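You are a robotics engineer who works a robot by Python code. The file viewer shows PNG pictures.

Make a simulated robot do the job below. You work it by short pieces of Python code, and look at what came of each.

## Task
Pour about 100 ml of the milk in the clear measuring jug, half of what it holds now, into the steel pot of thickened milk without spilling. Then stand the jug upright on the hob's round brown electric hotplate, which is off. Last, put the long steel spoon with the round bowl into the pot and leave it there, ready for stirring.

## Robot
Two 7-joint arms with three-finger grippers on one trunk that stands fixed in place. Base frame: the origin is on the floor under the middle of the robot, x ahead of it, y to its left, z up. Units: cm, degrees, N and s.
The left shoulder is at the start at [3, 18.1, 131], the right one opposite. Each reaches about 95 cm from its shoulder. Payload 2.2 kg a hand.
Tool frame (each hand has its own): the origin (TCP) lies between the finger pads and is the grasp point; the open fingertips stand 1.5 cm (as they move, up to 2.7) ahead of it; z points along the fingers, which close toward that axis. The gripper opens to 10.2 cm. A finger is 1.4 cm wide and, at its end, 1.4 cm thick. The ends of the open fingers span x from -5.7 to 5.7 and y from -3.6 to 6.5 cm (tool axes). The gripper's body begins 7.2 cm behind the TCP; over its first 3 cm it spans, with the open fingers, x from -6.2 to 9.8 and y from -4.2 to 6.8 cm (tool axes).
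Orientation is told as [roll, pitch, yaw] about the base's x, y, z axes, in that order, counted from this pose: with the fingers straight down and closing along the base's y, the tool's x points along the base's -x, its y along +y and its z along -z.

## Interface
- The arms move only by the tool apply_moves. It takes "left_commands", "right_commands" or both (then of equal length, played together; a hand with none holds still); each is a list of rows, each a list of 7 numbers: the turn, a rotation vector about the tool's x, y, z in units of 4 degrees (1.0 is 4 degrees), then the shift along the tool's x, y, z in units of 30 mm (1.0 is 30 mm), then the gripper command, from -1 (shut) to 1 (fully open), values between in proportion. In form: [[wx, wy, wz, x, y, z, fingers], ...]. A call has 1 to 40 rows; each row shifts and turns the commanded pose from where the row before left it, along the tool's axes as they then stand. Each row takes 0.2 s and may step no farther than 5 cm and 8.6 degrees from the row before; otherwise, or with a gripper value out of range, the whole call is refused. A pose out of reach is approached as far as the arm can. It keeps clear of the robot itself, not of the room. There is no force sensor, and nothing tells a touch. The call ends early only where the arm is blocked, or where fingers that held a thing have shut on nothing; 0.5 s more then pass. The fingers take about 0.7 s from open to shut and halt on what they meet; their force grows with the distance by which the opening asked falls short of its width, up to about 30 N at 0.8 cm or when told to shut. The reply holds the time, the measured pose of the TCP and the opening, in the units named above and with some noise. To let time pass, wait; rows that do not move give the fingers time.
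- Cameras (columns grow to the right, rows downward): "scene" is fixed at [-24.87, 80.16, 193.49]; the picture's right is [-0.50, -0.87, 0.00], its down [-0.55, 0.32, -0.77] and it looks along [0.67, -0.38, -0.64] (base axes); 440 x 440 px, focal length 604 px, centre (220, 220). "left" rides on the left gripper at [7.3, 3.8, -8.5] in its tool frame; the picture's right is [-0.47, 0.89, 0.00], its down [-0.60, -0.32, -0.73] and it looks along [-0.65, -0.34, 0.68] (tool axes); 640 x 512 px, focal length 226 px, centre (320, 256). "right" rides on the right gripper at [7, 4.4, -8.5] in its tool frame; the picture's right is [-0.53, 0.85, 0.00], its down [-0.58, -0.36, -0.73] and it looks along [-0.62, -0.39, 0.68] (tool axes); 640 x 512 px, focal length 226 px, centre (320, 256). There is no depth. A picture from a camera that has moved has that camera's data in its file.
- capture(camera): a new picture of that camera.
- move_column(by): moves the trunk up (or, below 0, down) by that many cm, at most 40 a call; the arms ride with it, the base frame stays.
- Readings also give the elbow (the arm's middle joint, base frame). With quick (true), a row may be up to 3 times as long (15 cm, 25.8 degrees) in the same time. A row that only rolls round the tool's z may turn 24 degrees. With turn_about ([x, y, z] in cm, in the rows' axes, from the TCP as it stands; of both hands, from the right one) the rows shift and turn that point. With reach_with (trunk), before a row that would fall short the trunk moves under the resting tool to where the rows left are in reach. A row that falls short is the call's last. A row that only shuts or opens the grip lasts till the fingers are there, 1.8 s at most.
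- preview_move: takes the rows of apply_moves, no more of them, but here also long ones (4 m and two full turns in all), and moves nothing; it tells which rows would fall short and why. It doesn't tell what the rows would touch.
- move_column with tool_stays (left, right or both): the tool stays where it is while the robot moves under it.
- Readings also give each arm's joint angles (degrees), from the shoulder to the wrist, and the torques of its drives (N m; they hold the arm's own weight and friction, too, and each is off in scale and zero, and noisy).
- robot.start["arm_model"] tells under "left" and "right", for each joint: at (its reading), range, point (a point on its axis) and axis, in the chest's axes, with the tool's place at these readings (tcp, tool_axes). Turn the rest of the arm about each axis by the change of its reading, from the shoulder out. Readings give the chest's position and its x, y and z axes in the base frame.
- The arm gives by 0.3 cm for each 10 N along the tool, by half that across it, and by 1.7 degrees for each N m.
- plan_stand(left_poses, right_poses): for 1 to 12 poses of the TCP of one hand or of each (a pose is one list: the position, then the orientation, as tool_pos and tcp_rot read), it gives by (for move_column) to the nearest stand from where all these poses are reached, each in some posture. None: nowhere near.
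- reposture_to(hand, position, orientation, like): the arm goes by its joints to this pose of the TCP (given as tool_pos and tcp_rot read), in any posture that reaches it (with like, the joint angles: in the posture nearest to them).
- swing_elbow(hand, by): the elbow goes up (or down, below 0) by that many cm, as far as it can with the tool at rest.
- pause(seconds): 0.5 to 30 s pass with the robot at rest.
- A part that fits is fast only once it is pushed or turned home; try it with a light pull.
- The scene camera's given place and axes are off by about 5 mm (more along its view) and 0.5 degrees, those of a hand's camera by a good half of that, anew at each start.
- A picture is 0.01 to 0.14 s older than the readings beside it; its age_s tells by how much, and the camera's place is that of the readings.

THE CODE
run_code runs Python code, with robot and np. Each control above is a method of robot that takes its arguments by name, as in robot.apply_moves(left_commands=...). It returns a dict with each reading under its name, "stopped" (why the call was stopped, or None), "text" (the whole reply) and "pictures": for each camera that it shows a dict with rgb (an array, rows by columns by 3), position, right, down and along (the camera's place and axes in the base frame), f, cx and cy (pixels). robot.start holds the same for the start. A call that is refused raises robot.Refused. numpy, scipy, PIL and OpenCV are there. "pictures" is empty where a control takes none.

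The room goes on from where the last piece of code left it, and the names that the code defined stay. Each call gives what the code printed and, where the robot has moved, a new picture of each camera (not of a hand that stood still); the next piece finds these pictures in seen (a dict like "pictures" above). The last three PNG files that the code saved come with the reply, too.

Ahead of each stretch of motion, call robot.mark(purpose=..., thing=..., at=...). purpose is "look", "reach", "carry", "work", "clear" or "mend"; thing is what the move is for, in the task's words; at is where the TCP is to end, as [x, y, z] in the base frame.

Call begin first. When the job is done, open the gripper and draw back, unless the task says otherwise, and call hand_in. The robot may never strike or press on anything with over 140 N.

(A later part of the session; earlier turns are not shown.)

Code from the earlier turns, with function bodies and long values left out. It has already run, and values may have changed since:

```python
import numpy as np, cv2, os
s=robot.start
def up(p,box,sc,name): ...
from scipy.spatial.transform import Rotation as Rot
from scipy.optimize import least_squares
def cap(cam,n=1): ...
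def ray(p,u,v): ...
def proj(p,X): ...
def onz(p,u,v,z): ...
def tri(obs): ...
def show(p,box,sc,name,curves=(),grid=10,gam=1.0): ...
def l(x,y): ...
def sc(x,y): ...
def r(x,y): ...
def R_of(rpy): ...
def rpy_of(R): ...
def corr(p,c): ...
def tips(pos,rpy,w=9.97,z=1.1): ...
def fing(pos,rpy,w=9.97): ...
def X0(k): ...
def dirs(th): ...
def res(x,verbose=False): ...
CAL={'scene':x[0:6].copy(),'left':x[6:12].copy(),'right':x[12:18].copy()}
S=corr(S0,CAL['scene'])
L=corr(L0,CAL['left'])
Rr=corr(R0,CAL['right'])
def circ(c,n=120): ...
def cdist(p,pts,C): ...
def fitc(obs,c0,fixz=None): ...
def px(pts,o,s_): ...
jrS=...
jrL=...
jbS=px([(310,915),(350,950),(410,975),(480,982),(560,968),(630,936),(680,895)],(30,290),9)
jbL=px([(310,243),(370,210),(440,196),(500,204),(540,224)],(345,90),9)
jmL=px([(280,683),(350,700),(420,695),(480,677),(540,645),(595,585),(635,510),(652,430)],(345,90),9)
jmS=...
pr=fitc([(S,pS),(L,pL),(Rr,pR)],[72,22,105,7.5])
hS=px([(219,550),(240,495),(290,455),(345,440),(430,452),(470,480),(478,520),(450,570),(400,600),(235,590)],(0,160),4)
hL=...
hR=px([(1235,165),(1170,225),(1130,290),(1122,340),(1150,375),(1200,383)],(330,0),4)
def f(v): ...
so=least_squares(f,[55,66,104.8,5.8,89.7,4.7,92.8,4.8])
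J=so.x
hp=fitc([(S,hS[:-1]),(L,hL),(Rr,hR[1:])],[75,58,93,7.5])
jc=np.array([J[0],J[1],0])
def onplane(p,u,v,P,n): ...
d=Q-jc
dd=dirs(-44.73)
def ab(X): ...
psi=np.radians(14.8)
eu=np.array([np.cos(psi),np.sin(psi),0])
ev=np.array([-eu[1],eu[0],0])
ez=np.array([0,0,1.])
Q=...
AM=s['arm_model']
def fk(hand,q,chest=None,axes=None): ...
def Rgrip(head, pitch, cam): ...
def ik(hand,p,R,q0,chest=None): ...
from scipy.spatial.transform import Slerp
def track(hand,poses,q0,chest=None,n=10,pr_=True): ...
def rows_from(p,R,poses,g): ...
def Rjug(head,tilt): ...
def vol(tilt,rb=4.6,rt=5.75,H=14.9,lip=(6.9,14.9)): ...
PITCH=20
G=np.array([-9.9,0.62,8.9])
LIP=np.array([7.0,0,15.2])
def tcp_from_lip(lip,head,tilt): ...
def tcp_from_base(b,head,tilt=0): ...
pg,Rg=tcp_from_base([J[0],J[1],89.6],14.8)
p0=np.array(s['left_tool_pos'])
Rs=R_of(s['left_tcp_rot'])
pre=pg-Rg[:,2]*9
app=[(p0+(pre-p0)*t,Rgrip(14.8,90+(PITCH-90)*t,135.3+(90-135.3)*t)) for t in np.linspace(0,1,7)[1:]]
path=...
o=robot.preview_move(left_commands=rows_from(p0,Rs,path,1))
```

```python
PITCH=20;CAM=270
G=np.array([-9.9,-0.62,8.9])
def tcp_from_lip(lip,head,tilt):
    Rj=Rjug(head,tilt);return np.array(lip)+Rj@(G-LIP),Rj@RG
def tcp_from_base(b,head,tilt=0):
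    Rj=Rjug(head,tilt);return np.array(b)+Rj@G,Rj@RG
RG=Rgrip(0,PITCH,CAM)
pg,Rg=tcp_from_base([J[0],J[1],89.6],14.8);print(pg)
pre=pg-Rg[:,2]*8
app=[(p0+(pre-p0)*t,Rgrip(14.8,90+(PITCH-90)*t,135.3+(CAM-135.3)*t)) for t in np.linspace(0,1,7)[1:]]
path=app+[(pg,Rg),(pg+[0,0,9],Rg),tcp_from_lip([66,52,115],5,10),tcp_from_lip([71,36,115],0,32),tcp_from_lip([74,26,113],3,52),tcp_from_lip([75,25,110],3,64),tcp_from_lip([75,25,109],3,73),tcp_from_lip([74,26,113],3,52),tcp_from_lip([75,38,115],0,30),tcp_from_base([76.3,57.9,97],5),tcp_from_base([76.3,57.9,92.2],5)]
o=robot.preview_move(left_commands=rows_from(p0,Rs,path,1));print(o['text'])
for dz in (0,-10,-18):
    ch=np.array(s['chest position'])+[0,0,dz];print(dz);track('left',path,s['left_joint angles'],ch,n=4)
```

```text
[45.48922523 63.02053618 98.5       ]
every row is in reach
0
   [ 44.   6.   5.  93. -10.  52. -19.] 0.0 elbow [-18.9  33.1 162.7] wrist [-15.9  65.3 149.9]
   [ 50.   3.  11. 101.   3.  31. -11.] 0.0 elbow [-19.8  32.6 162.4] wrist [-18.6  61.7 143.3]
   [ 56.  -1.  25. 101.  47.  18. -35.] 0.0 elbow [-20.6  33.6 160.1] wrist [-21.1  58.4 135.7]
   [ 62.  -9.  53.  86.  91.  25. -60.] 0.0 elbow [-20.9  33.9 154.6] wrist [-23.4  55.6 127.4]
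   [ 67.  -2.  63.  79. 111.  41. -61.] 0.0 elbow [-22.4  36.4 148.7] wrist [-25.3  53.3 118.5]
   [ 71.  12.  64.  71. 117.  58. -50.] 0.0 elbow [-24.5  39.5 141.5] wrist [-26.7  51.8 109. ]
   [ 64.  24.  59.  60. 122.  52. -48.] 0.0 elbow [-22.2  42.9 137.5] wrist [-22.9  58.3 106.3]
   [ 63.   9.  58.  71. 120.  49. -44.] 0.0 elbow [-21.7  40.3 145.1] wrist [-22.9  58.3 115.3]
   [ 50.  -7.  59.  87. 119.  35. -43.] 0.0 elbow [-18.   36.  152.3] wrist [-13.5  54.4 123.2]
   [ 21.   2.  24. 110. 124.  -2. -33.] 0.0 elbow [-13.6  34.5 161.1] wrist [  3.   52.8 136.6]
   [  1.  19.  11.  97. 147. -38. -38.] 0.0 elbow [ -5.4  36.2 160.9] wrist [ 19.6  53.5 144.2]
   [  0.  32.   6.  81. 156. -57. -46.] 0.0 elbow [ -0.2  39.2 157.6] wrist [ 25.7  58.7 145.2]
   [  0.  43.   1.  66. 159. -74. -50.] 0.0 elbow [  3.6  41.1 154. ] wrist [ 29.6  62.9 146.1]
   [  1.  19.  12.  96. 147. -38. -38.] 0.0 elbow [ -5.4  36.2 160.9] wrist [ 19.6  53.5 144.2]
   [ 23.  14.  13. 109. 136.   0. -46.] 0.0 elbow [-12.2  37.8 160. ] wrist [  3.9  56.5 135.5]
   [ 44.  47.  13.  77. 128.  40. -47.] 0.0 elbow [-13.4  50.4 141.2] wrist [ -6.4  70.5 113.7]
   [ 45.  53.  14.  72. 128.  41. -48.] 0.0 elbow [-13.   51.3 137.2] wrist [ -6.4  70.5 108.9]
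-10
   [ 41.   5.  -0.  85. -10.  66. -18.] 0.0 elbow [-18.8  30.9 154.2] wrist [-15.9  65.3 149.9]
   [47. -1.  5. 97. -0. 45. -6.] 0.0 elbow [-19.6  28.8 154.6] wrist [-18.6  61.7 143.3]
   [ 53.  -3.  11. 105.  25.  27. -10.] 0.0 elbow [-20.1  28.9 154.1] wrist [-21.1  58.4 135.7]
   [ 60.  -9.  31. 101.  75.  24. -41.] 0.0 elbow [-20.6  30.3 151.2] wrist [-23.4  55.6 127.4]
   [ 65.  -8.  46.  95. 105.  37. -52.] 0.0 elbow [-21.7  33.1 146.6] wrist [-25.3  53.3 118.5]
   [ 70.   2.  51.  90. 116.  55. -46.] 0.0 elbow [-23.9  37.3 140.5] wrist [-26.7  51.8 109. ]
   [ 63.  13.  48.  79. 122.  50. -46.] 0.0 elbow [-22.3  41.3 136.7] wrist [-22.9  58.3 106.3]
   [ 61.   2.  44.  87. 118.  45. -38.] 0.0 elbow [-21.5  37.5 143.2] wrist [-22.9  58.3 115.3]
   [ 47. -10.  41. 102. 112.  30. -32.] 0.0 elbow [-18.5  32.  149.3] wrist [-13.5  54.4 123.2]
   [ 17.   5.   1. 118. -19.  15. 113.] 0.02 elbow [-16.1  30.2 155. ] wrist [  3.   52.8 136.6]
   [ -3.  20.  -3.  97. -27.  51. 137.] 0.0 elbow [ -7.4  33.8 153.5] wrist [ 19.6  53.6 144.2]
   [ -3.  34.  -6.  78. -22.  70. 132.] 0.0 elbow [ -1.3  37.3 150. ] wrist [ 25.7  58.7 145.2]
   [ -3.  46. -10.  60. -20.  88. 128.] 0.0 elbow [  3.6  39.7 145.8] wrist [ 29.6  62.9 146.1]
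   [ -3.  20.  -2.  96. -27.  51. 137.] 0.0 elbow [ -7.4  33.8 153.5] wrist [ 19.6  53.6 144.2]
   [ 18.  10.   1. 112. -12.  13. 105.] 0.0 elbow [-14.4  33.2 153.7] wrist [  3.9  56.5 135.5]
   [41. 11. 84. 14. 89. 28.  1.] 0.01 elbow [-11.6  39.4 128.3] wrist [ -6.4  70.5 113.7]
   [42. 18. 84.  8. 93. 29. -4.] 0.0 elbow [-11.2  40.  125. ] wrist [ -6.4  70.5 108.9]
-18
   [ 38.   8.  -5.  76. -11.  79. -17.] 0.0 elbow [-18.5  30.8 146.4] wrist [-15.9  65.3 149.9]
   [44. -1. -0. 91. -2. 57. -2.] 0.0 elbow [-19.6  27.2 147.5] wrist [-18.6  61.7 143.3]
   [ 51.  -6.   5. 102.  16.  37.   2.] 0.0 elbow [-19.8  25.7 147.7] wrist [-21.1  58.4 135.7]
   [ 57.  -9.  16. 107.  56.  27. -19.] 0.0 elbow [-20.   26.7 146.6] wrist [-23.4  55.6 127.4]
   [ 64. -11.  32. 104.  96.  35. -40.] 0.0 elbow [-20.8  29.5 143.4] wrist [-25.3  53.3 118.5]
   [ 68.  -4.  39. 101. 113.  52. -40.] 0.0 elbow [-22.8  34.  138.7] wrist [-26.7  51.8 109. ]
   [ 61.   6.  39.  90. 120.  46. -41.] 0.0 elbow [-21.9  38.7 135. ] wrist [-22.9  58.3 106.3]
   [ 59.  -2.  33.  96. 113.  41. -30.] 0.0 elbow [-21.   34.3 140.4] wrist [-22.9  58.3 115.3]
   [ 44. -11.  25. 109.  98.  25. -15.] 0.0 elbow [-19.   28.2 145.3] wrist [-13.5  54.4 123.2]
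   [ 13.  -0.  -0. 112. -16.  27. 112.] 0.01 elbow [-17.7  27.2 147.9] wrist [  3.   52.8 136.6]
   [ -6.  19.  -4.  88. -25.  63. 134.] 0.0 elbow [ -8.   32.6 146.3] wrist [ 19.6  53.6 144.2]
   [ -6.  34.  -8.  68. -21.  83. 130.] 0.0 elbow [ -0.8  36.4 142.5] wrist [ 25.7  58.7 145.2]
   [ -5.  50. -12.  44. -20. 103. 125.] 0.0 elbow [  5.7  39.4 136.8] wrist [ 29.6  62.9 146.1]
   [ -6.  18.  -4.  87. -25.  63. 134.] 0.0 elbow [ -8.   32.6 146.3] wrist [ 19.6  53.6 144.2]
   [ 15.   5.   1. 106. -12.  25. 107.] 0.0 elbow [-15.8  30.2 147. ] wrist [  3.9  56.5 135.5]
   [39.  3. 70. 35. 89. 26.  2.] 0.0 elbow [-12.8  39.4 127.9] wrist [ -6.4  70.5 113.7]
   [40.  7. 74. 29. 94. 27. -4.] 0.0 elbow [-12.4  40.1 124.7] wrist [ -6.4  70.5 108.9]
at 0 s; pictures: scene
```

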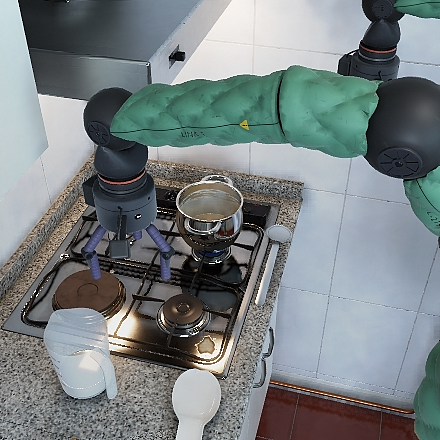

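```python
from scipy.interpolate import PchipInterpolator, CubicSpline
CMD={'left':(p0.copy(),Rs.copy()),'right':(np.array(s['right_tool_pos']),R_of(s['right_tcp_rot']))}
def sample(fn,vmax=3.0,wmax=6.5,ramp=0.25,nmin=3):
    ts=np.linspace(0,1,401);Ps=[fn(t) for t in ts]
    d=np.array([max(np.linalg.norm(b[0]-a[0])/vmax,np.degrees(Rot.from_matrix(a[1].T@b[1]).magnitude())/wmax) for a,b in zip(Ps,Ps[1:])])+1e-9
    cum=np.r_[0,np.cumsum(d)];n=max(nmin,int(np.ceil(cum[-1]/(1-ramp))))
    u=(np.arange(n)+.5)/n;v=np.minimum(1,np.minimum(u,1-u)/ramp);c=np.cumsum(v)/v.sum()
    return [fn(t) for t in np.interp(c*cum[-1],cum,ts)]
def rep(o,hand):
    print('t',o['time_s'],'stopped',o['stopped'],'pos',o[hand+'_tool_pos'],'w',o[hand+'_width'],'q',o[hand+'_joint angles'],'tau',o[hand+'_joint torques'],'chest',o['chest position'])
    p,R=CMD[hand];print('  err',(np.array(o[hand+'_tool_pos'])-p).round(2),np.degrees(Rot.from_matrix(R_of(o[hand+'_tcp_rot'])@R.T).as_rotvec()).round(2))
def prev(hand,poses,g):
    o=robot.preview_move(**{hand+'_commands':rows_from(*CMD[hand],poses,g)});print(len(poses),'rows:',o['text']);return o['text'].startswith('every row')
def go(hand,poses,g):
    global last
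    o=robot.apply_moves(**{hand+'_commands':rows_from(*CMD[hand],poses,g)});last=o
    CMD[hand]=(np.array(poses[-1][0],float),poses[-1][1]);rep(o,hand)
    if o['stopped']: print(o['text'])
    return o
pre=pg-Rg[:,2]*7
poses=sample(lambda t:(p0+(pre-p0)*t,Rgrip(14.8,90+(PITCH-90)*t,135.3+(CAM-135.3)*t)),3,7.5,0.2)
if prev('left',poses,.5):
    robot.mark(purpose='reach',thing='clear measuring jug',at=pg.round(1).tolist())
    o=go('left',poses,np.linspace(1,.5,len(poses)));print(o['text'])
```

```text
26 rows: every row is in reach
t 6.5 stopped None pos [39.11, 61.16, 101.08] w 7.39 q [70.6, 13.6, 60.9, 73.0, 118.0, 57.7, -50.9] tau [-2.18, -19.49, -11.01, -4.03, 0.15, 1.67, 0.06] chest [0.29, 0.32, 130.87]
  err [-0.02 -0.18  0.19] [ 0.02  0.01 -0.17]
time_s: 6.5
left_tool_pos: [39.11, 61.16, 101.08]
left_tcp_rot: [-67.2, 28.0, 115.8]
left_width: 7.39
left_joint angles: [70.6, 13.6, 60.9, 73.0, 118.0, 57.7, -50.9]
left_joint torques: [-2.18, -19.49, -11.01, -4.03, 0.15, 1.67, 0.06]
left_elbow: [10.74, 45.64, 141.64]
right_tool_pos: [49.06, 6.3, 135.06]
right_tcp_rot: [0.0, 0.2, 0.1]
right_width: 9.97
right_joint angles: [-34.9, 26.7, 12.2, 76.9, -16.8, 76.6, 40.6]
right_joint torques: [-6.0, -18.64, -13.48, -9.01, -0.16, -0.22, -0.01]
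right_elbow: [22.08, -15.75, 162.86]
left joints allow a turn about the tool's z of: [130.0, -230.0]
trunk travel left (down, up): [-39.4, 14.6]
chest position: [0.29, 0.32, 130.87]
chest axes: [[1.0, 0.0, -0.0023], [0.0, 1.0, -0.002], [0.0023, 0.002, 1.0]]
at 6 s; pictures: scene, left
```

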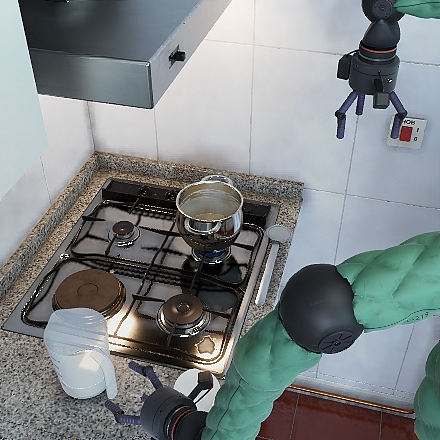

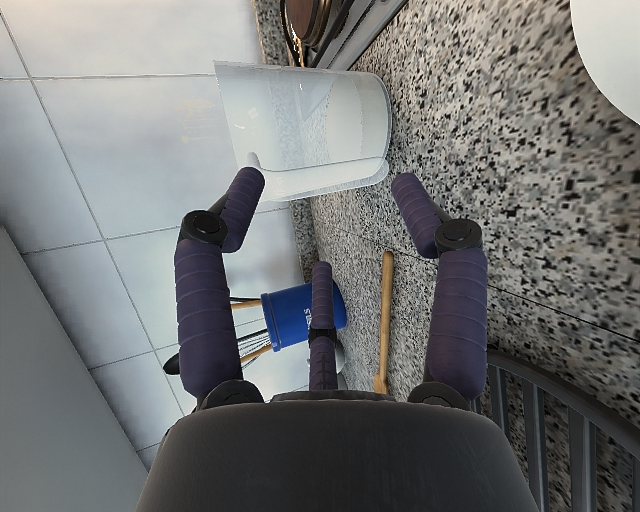

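```python
def capc(cam,n=6): return corr(cap(cam,n),CAL[cam])
L1=capc('left',8);S1=capc('scene',8)
def handle_pts(c,head,z0=89.6):
    Rj=Rjug(head,0);prof=[(-5.9,103.8),(-7.5,103.9),(-9.2,103.7),(-10,102.7)]+[(-10+.35*t,102-8*t) for t in np.linspace(0,1,9)]
    return np.array([np.array([c[0],c[1],0])+Rj@[u,v,z] for u,z in prof for v in (-1,1)])
cs=[circ((J[0],J[1],J[2],J[3])),circ((J[0],J[1],89.6,4.75)),circ((J[0],J[1],92.8,4.82)),handle_pts(J,14.8)]
show(L1,(200,45,410,215),6,'a.png',gam=1.5)
show(L1,(200,45,410,215),6,'b.png',cs,gam=1.5)
show(L1,(150,230,640,512),2.6,'c.png',gam=.6,grid=20)
print(L1['position'])
```

```text
[ 33.53511515  51.22418562 104.80555301]
at 6 s; pictures: a.png, b.png, c.png
```

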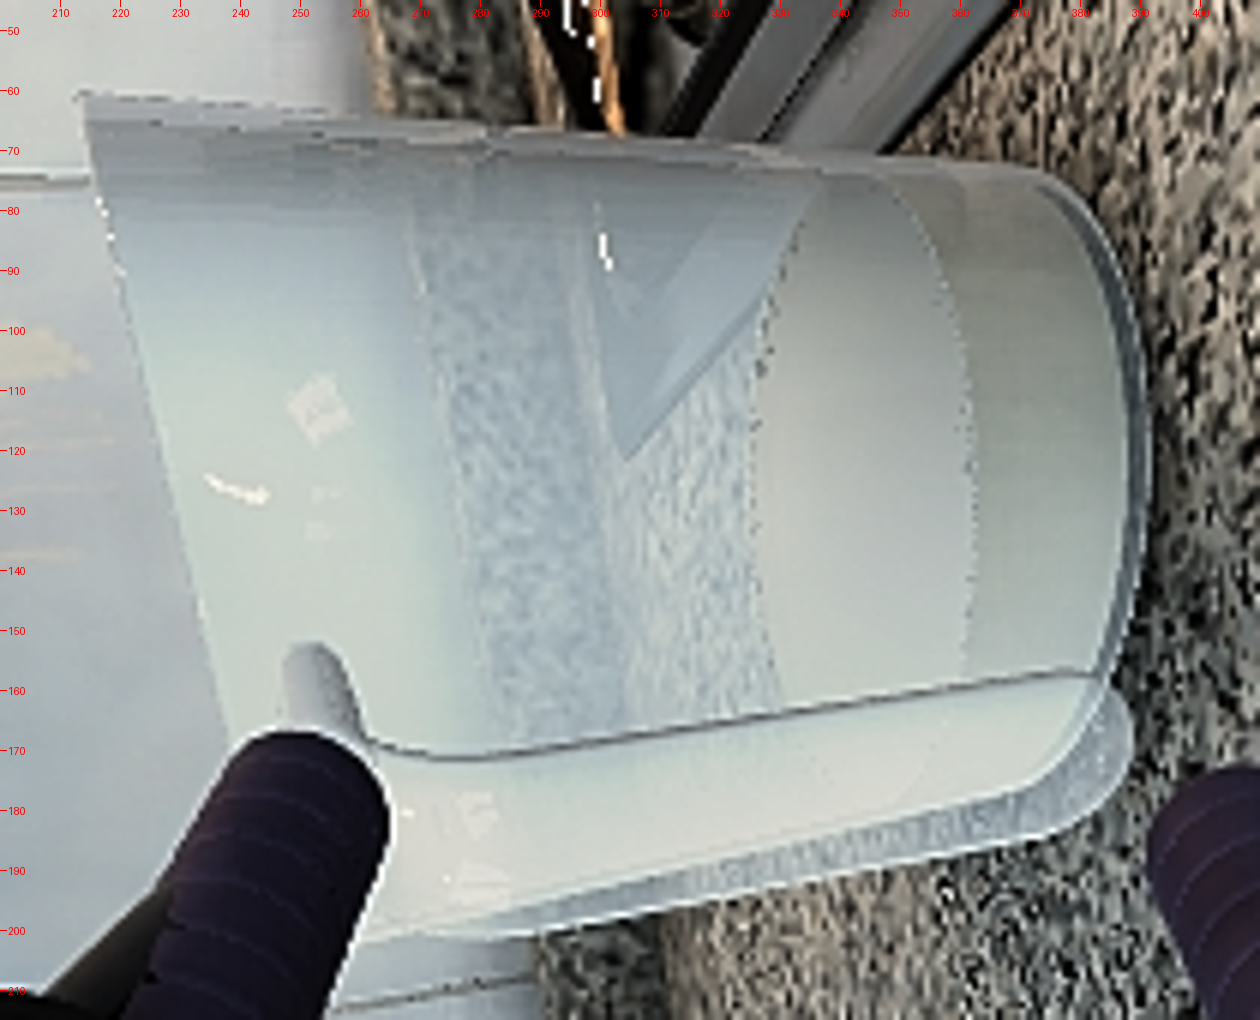

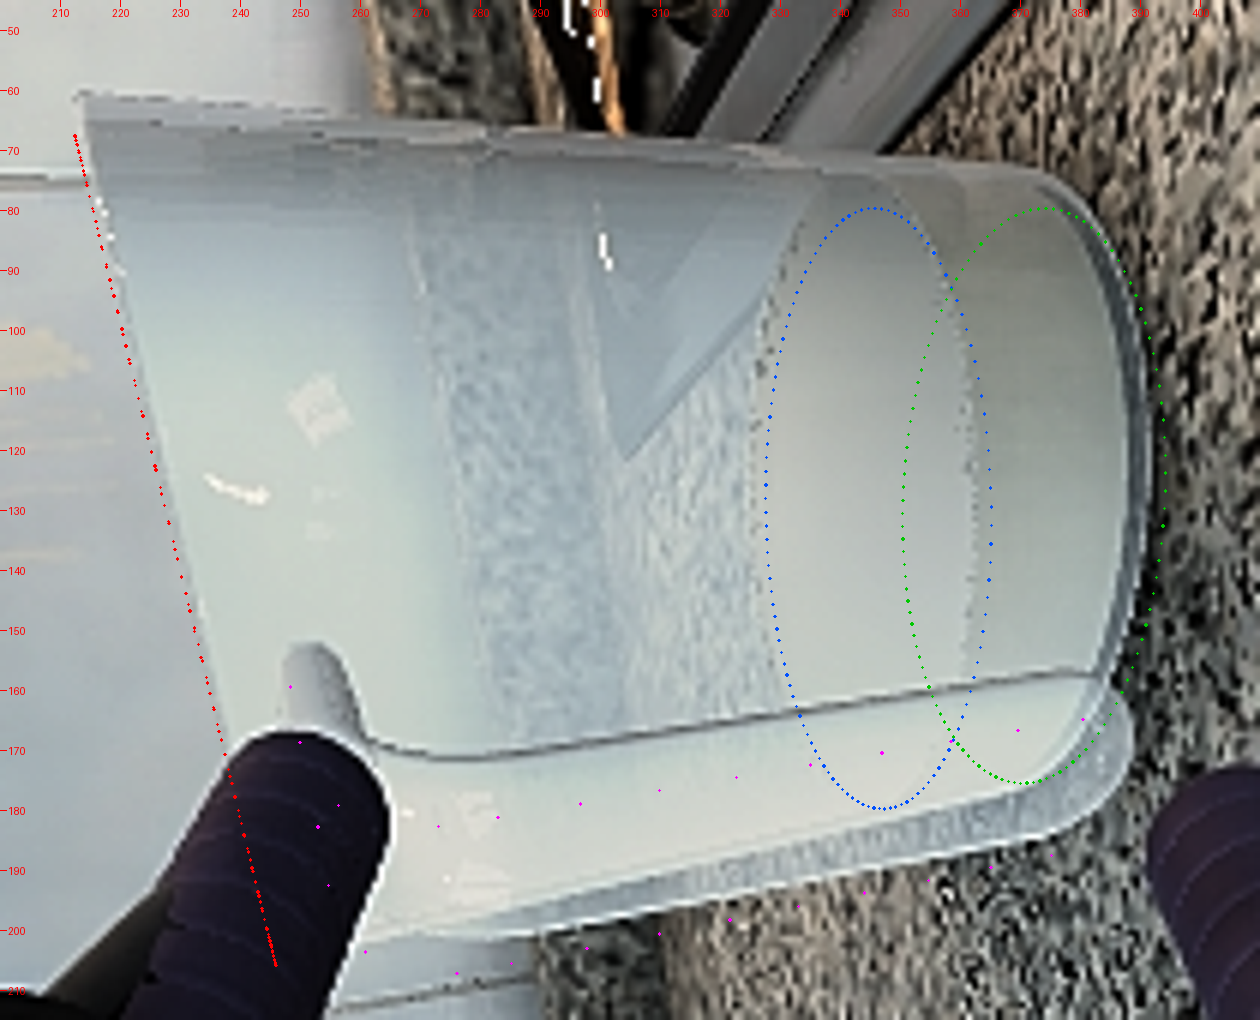

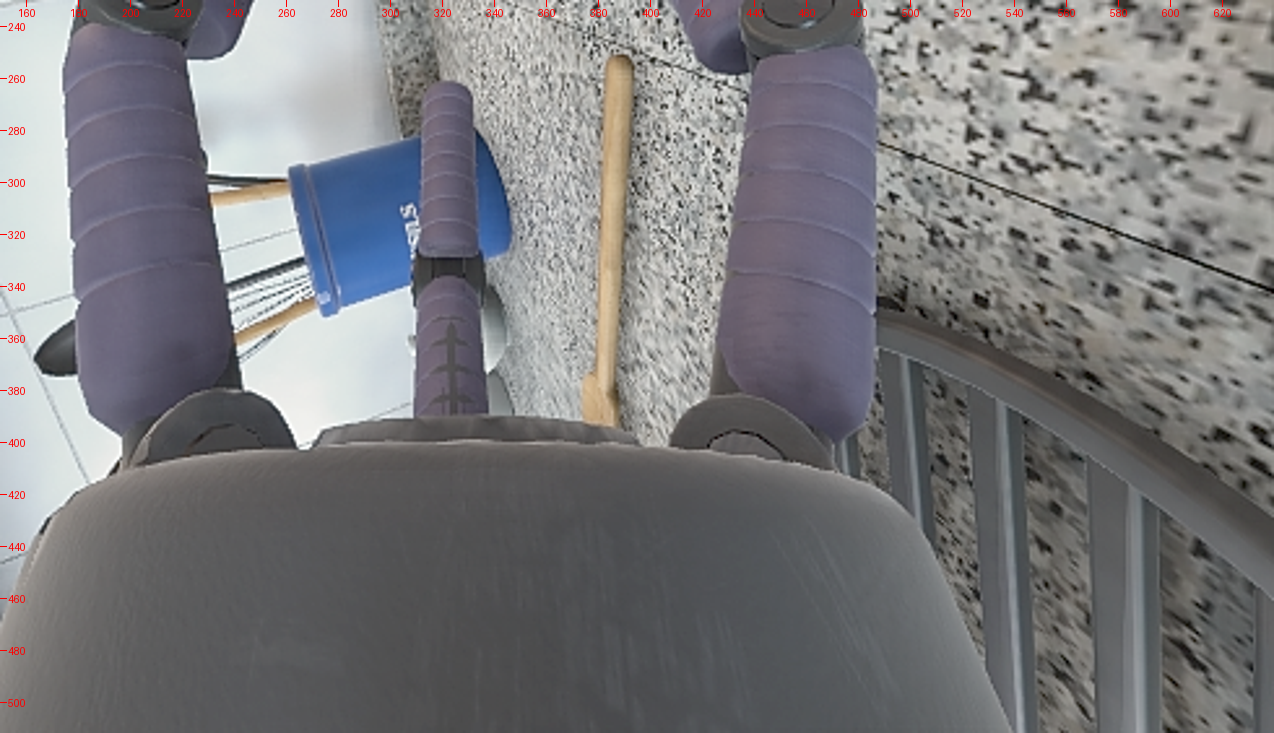

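```python
o1=(200,45)
jmL1=px([(790,245),(765,320),(755,420),(752,500),(756,580),(772,665),(895,195),(925,245),(950,315),(968,410),(975,500),(973,590),(965,660),(855,172)],o1,6)
jbL1=px([(1060,178),(1100,215),(1130,285),(1148,370),(1152,450),(1145,550),(1130,630),(1075,750)],o1,6)
jiL1=px([(1070,215),(1100,270),(1120,350),(1128,450),(1122,550),(1105,630),(1060,735)],o1,6)
jrL1=px([(78,93),(103,205),(150,400),(200,610),(225,720)],o1,6)
def f(v,vb=False):
    cx,cy,zr,rr,zb,rb,zm,rm,zi,ri=v;o=[]
    for obs,c in (([(S,jrS),(L,jrL)],(cx,cy,zr,rr)),([(S,jbS),(L,jbL),(L1,jbL1)],(cx,cy,zb,rb)),([(S,jmS),(L,jmL),(L1,jmL1)],(cx,cy,zm,rm)),([(L1,jiL1)],(cx,cy,zi,ri))):
        o+=[cdist(p,pts,circ(c,200)) for p,pts in obs]
    q=proj(L1,circ((cx,cy,zr,rr),400));o.append(q[q[:,1].argmin()]-jrL1[0])
    if vb: print([e.round(1).tolist() for e in o])
    return np.concatenate(o)
so=least_squares(f,[55.5,66,104.6,5.9,89.7,4.9,92.9,4.85,90,4.7]);J2=so.x;print(J2.round(2));f(J2,True)
# handle: elliptical bar
eL1=px([(480,759),(700,724),(900,695),(1050,673)],o1,6);eL1b=px([(560,930),(700,903),(900,868),(1040,838)],o1,6)
eS=px([(672,800),(682,880),(692,945)],(30,290),9);eSb=px([(768,760),(780,850),(789,905)],(30,290),9)
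eL=px([(146,200),(175,280),(203,345)],(345,90),9);eLb=px([(242,125),(270,180),(303,240)],(345,90),9)
def fh(v):
    hd,r1,r2,a,b=v;Rj=Rjug(hd,0);c=np.array([J2[0],J2[1],0]);A=c+Rj@[-r1,0,95];B=c+Rj@[-r2,0,101];ax=(B-A)/np.linalg.norm(B-A);out=[]
    for p,E in ((L1,eL1),(L1,eL1b),(S,eS),(S,eSb),(L,eL),(L,eLb)):
        for q in E:
            o,d=ray(p,*q);n=np.cross(d,ax);n/=np.linalg.norm(n)
            out.append((abs((A-o)@n)-np.hypot(a*(n@Rj[:,0]),b*(n@Rj[:,1])))*p['f']/np.linalg.norm(A-o))
    return np.array(out)
so=least_squares(fh,[15,9.7,10,.5,1]);H=so.x;print(H.round(2),so.fun.round(1))
print('handle centre',np.array([J2[0],J2[1],0])+Rjug(H[0],0)@[-(H[1]+H[2])/2,0,98])
print('end',onplane(L1,200+1135/6,45+740/6,np.array([J2[0],J2[1],0])+Rjug(H[0],0)@[-H[1],0,0],np.array([.7,.7,0])))
for a in (-5,-0.6,3):
    print('hood corner bottom',ab(onplane(S1,152,108,dd['a']*a,dd['a'])),'far bottom',ab(onplane(S1,232,0,dd['a']*(a+60),dd['a'])))
```

```text
[ 55.12  66.05 104.61   5.96  90.12   5.22  93.05   4.95  90.45   5.06]
[[-0.6, -0.7, -0.8, -0.3, 0.0, -0.5, -0.3, -0.3, -0.2, 0.1, 0.1, -0.4, -0.5, -0.5, -0.6], [-1.0, -0.6, -0.2, 0.2, 0.4, 0.3, 0.6, 0.9, 0.6, 0.4, -0.0, -1.0, -1.1, -1.2, -1.5, -1.5], [-0.1, 0.0, 0.1, 0.2, 0.2, 0.3, 0.2], [-0.2, 0.2, 0.4, 0.4, 0.2], [-0.8, 0.2, 0.1, 0.2, -0.0, -0.2, -0.0, -0.3], [-0.9, -1.4, -1.3, -1.1, 0.1, -0.2, -0.4, -0.3, -0.4, -0.5, -0.7], [-0.2, -0.8, -0.8, -0.4, 0.3, 0.3, 0.5, 0.9], [0.3, 0.3, -0.5, -0.3, -0.0, -0.1, 0.8, -0.3, -0.5, -0.6, -0.4, -0.1, 0.4, 2.2], [0.2, 0.5, 0.3, 0.0, -0.1, -0.4, -0.7], [1.0, 2.5]]
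[15.27  9.34  9.54  1.01  1.08] [-0.   0.3  0.2  0.1  0.  -0.1  0.3 -0.2 -0.8 -0.4 -0.2  0.4  0.1  0.2
 -0.6 -0.5 -0.7  0.6  0.4  0.4]
handle centre [46.00512905 63.55809423 98.        ]
end [46.15505974 63.52927869 92.6634163 ]
hood corner bottom [ -5.   67.4 153.2] far bottom [ 55.   71.3 147. ]
hood corner bottom [ -0.6  69.2 150.6] far bottom [ 59.4  72.4 145.4]
hood corner bottom [  3.   70.7 148.4] far bottom [ 63.   73.3 144.1]
at 6 s; pictures: none, as the robot has not moved
```

```python
HEAD=15.1;Z0=89.7
G=np.array([-9.75,-0.6,98.2-Z0]);LIP=np.array([7.0,0,104.65-Z0])
B0=np.array([J2[0],J2[1],Z0])
pg,Rg=tcp_from_base(B0,HEAD)
def line(hand,p,R=None):
    a,Ra=CMD[hand];R=Ra if R is None else R;sl=Slerp([0,1],Rot.from_matrix([Ra,R]));p=np.array(p,float)
    return lambda t:(a+(p-a)*t,sl(min(1,t)).as_matrix())
poses=sample(line('left',pg+[0,.12,-.15],Rg),1.4,5,.3)
o=go('left',poses,np.linspace(.5,.25,len(poses)))
L2=capc('left',6)
def bar(c,head):
    Rj=Rjug(head,0);return np.array([np.array([c[0],c[1],0])+Rj@[-9.34-(z-95)/30+1.05*np.cos(a),1.05*np.sin(a),z] for z in (94,96,98,100) for a in np.linspace(0,6.28,30)])
cs=[circ((J2[0],J2[1],J2[2],J2[3])),circ((J2[0],J2[1],J2[4],J2[5])),circ((J2[0],J2[1],J2[6],J2[7])),bar(J2,H[0])]
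show(L2,(160,40,480,330),4,'a.png',cs,gam=1.3)
```

```text
t 8.4 stopped None pos [45.72, 62.9, 98.19] w 6.2 q [64.3, 24.3, 57.1, 62.8, 122.5, 52.9, -49.3] tau [-3.46, -20.79, -11.91, -5.21, 0.2, 1.51, 0.08] chest [0.33, 0.33, 130.86]
  err [-0.14 -0.15  0.14] [-0.2   0.01 -0.32]
at 8 s; pictures: scene, left, a.png
```

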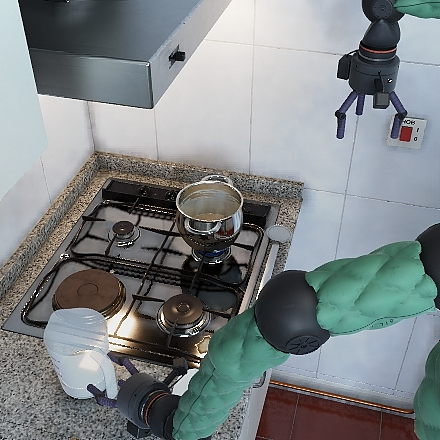

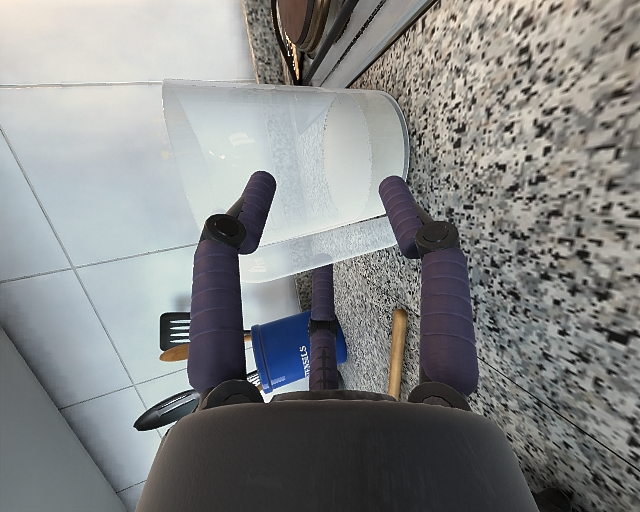

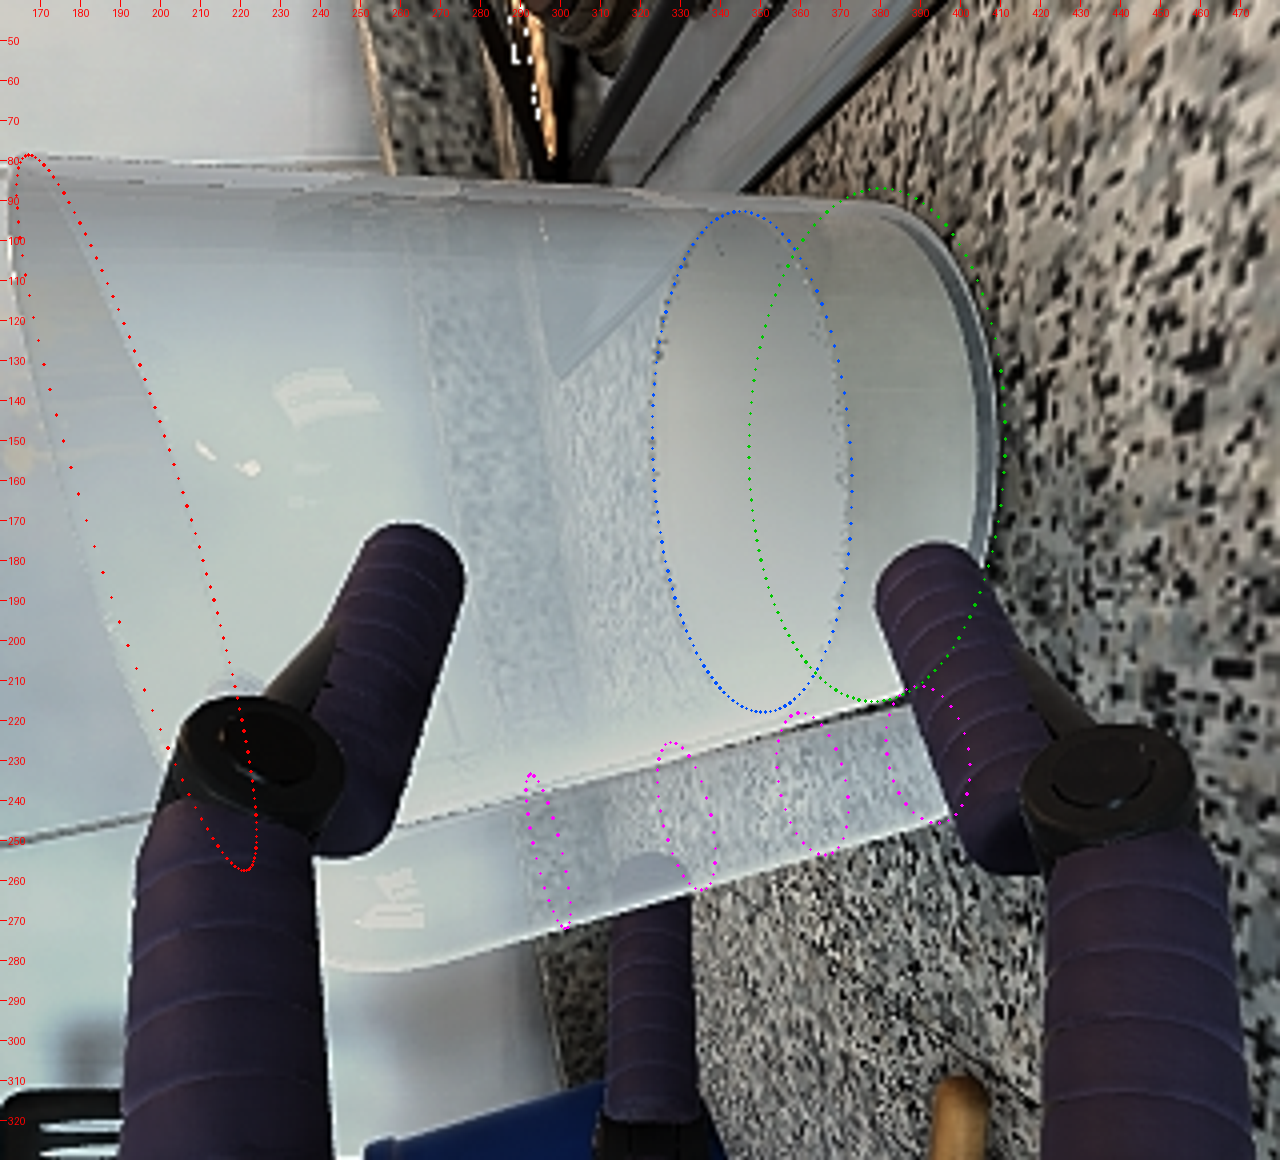

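```python
o=go('left',[CMD['left']]*2,[-.25,-1])
L3=capc('left',6);S3=capc('scene',6)
show(L3,(140,40,480,330),4,'a.png',cs,gam=1.3)
show(S3,(30,290,170,430),7,'b.png',cs)
```

```text
t 9.8 stopped None pos [45.69, 62.88, 98.15] w 3.01 q [64.3, 24.2, 57.2, 62.8, 122.7, 52.8, -49.6] tau [-3.62, -20.53, -11.63, -5.24, 0.11, 1.93, 0.0] chest [0.31, 0.34, 130.87]
  err [-0.17 -0.17  0.1 ] [-0.06  0.17 -0.37]
at 10 s; pictures: scene, left, a.png, b.png
```

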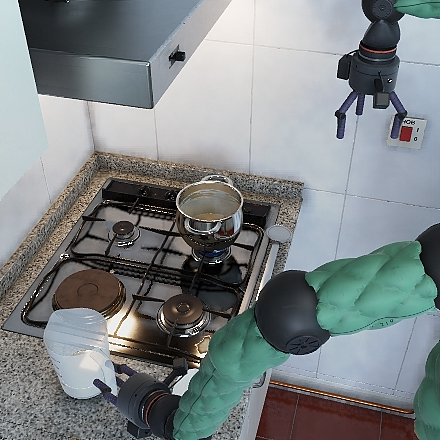

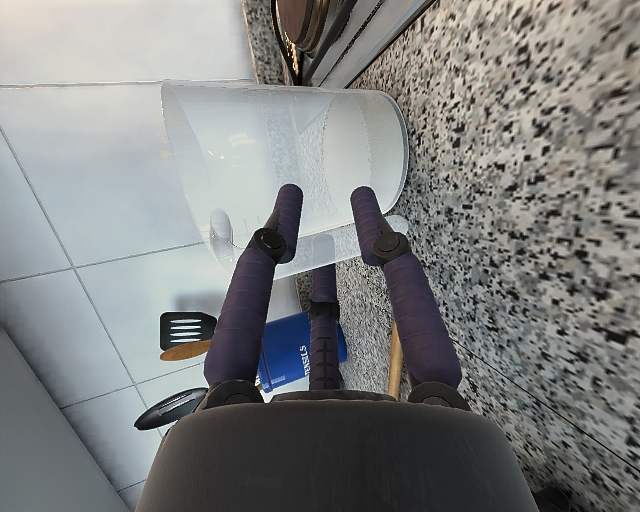

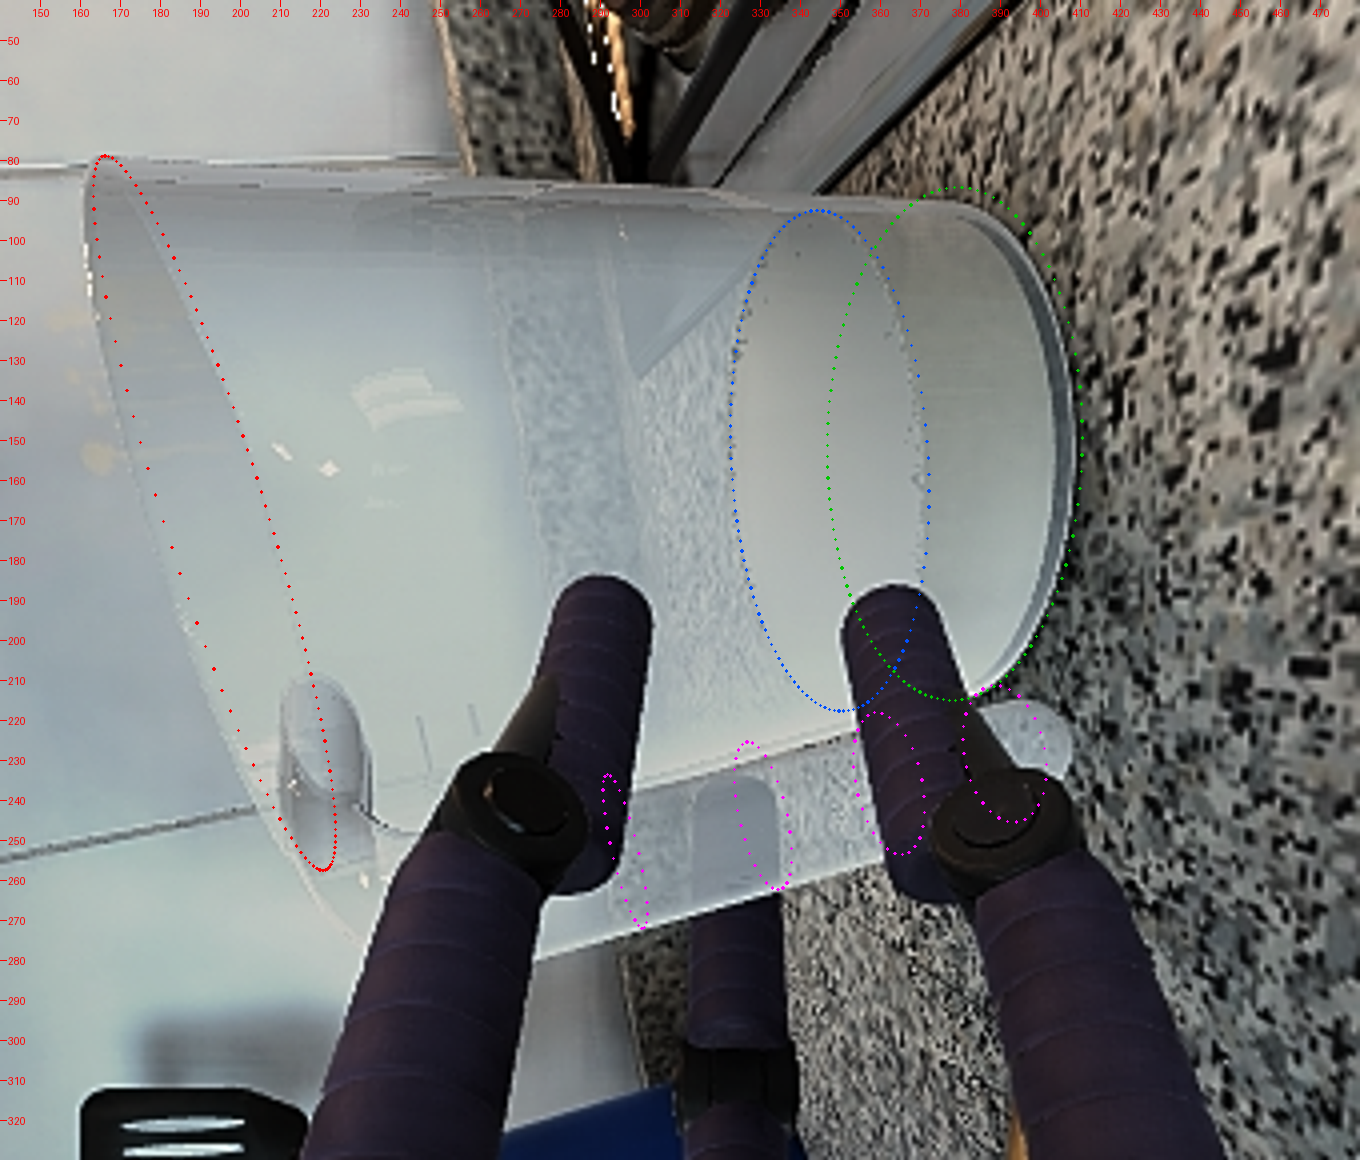

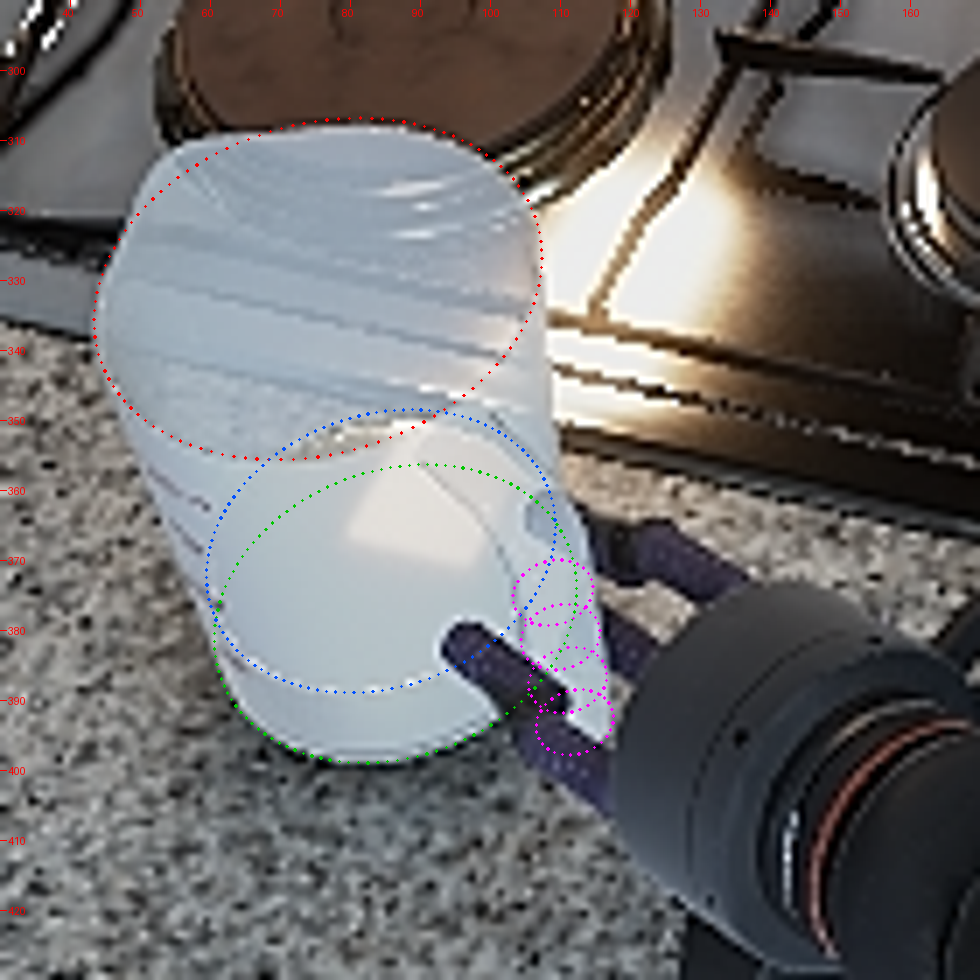

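```python
def meas(o,hand='left'): return np.array(o[hand+'_tool_pos']),R_of(o[hand+'_tcp_rot'])
grip_meas=meas(last)
robot.mark(purpose='carry',thing='clear measuring jug',at=[61,24,124])
o=go('left',sample(line('left',CMD['left'][0]+[0,0,4]),1.2,5,.35),-1)
L4=capc('left',6);S4=capc('scene',6)
show(L4,(140,40,480,330),4,'a.png',gam=1.3)
ov=dict(L4);g3=cv2.cvtColor(L3['rgb'],cv2.COLOR_RGB2GRAY);g4=cv2.cvtColor(L4['rgb'],cv2.COLOR_RGB2GRAY);ov['rgb']=np.stack([g3,g4,g4],-1)
show(ov,(140,40,480,330),4,'b.png',gam=1.3)
```

```text
t 11.2 stopped None pos [45.6, 62.87, 102.29] w 3.01 q [63.6, 17.3, 57.4, 67.6, 122.4, 51.3, -48.1] tau [-4.02, -22.95, -13.81, -6.46, 0.31, 2.71, 0.04] chest [0.43, 0.29, 130.84]
  err [-0.26 -0.18  0.24] [-0.05  0.38 -0.26]
at 11 s; pictures: scene, left, a.png, b.png
```

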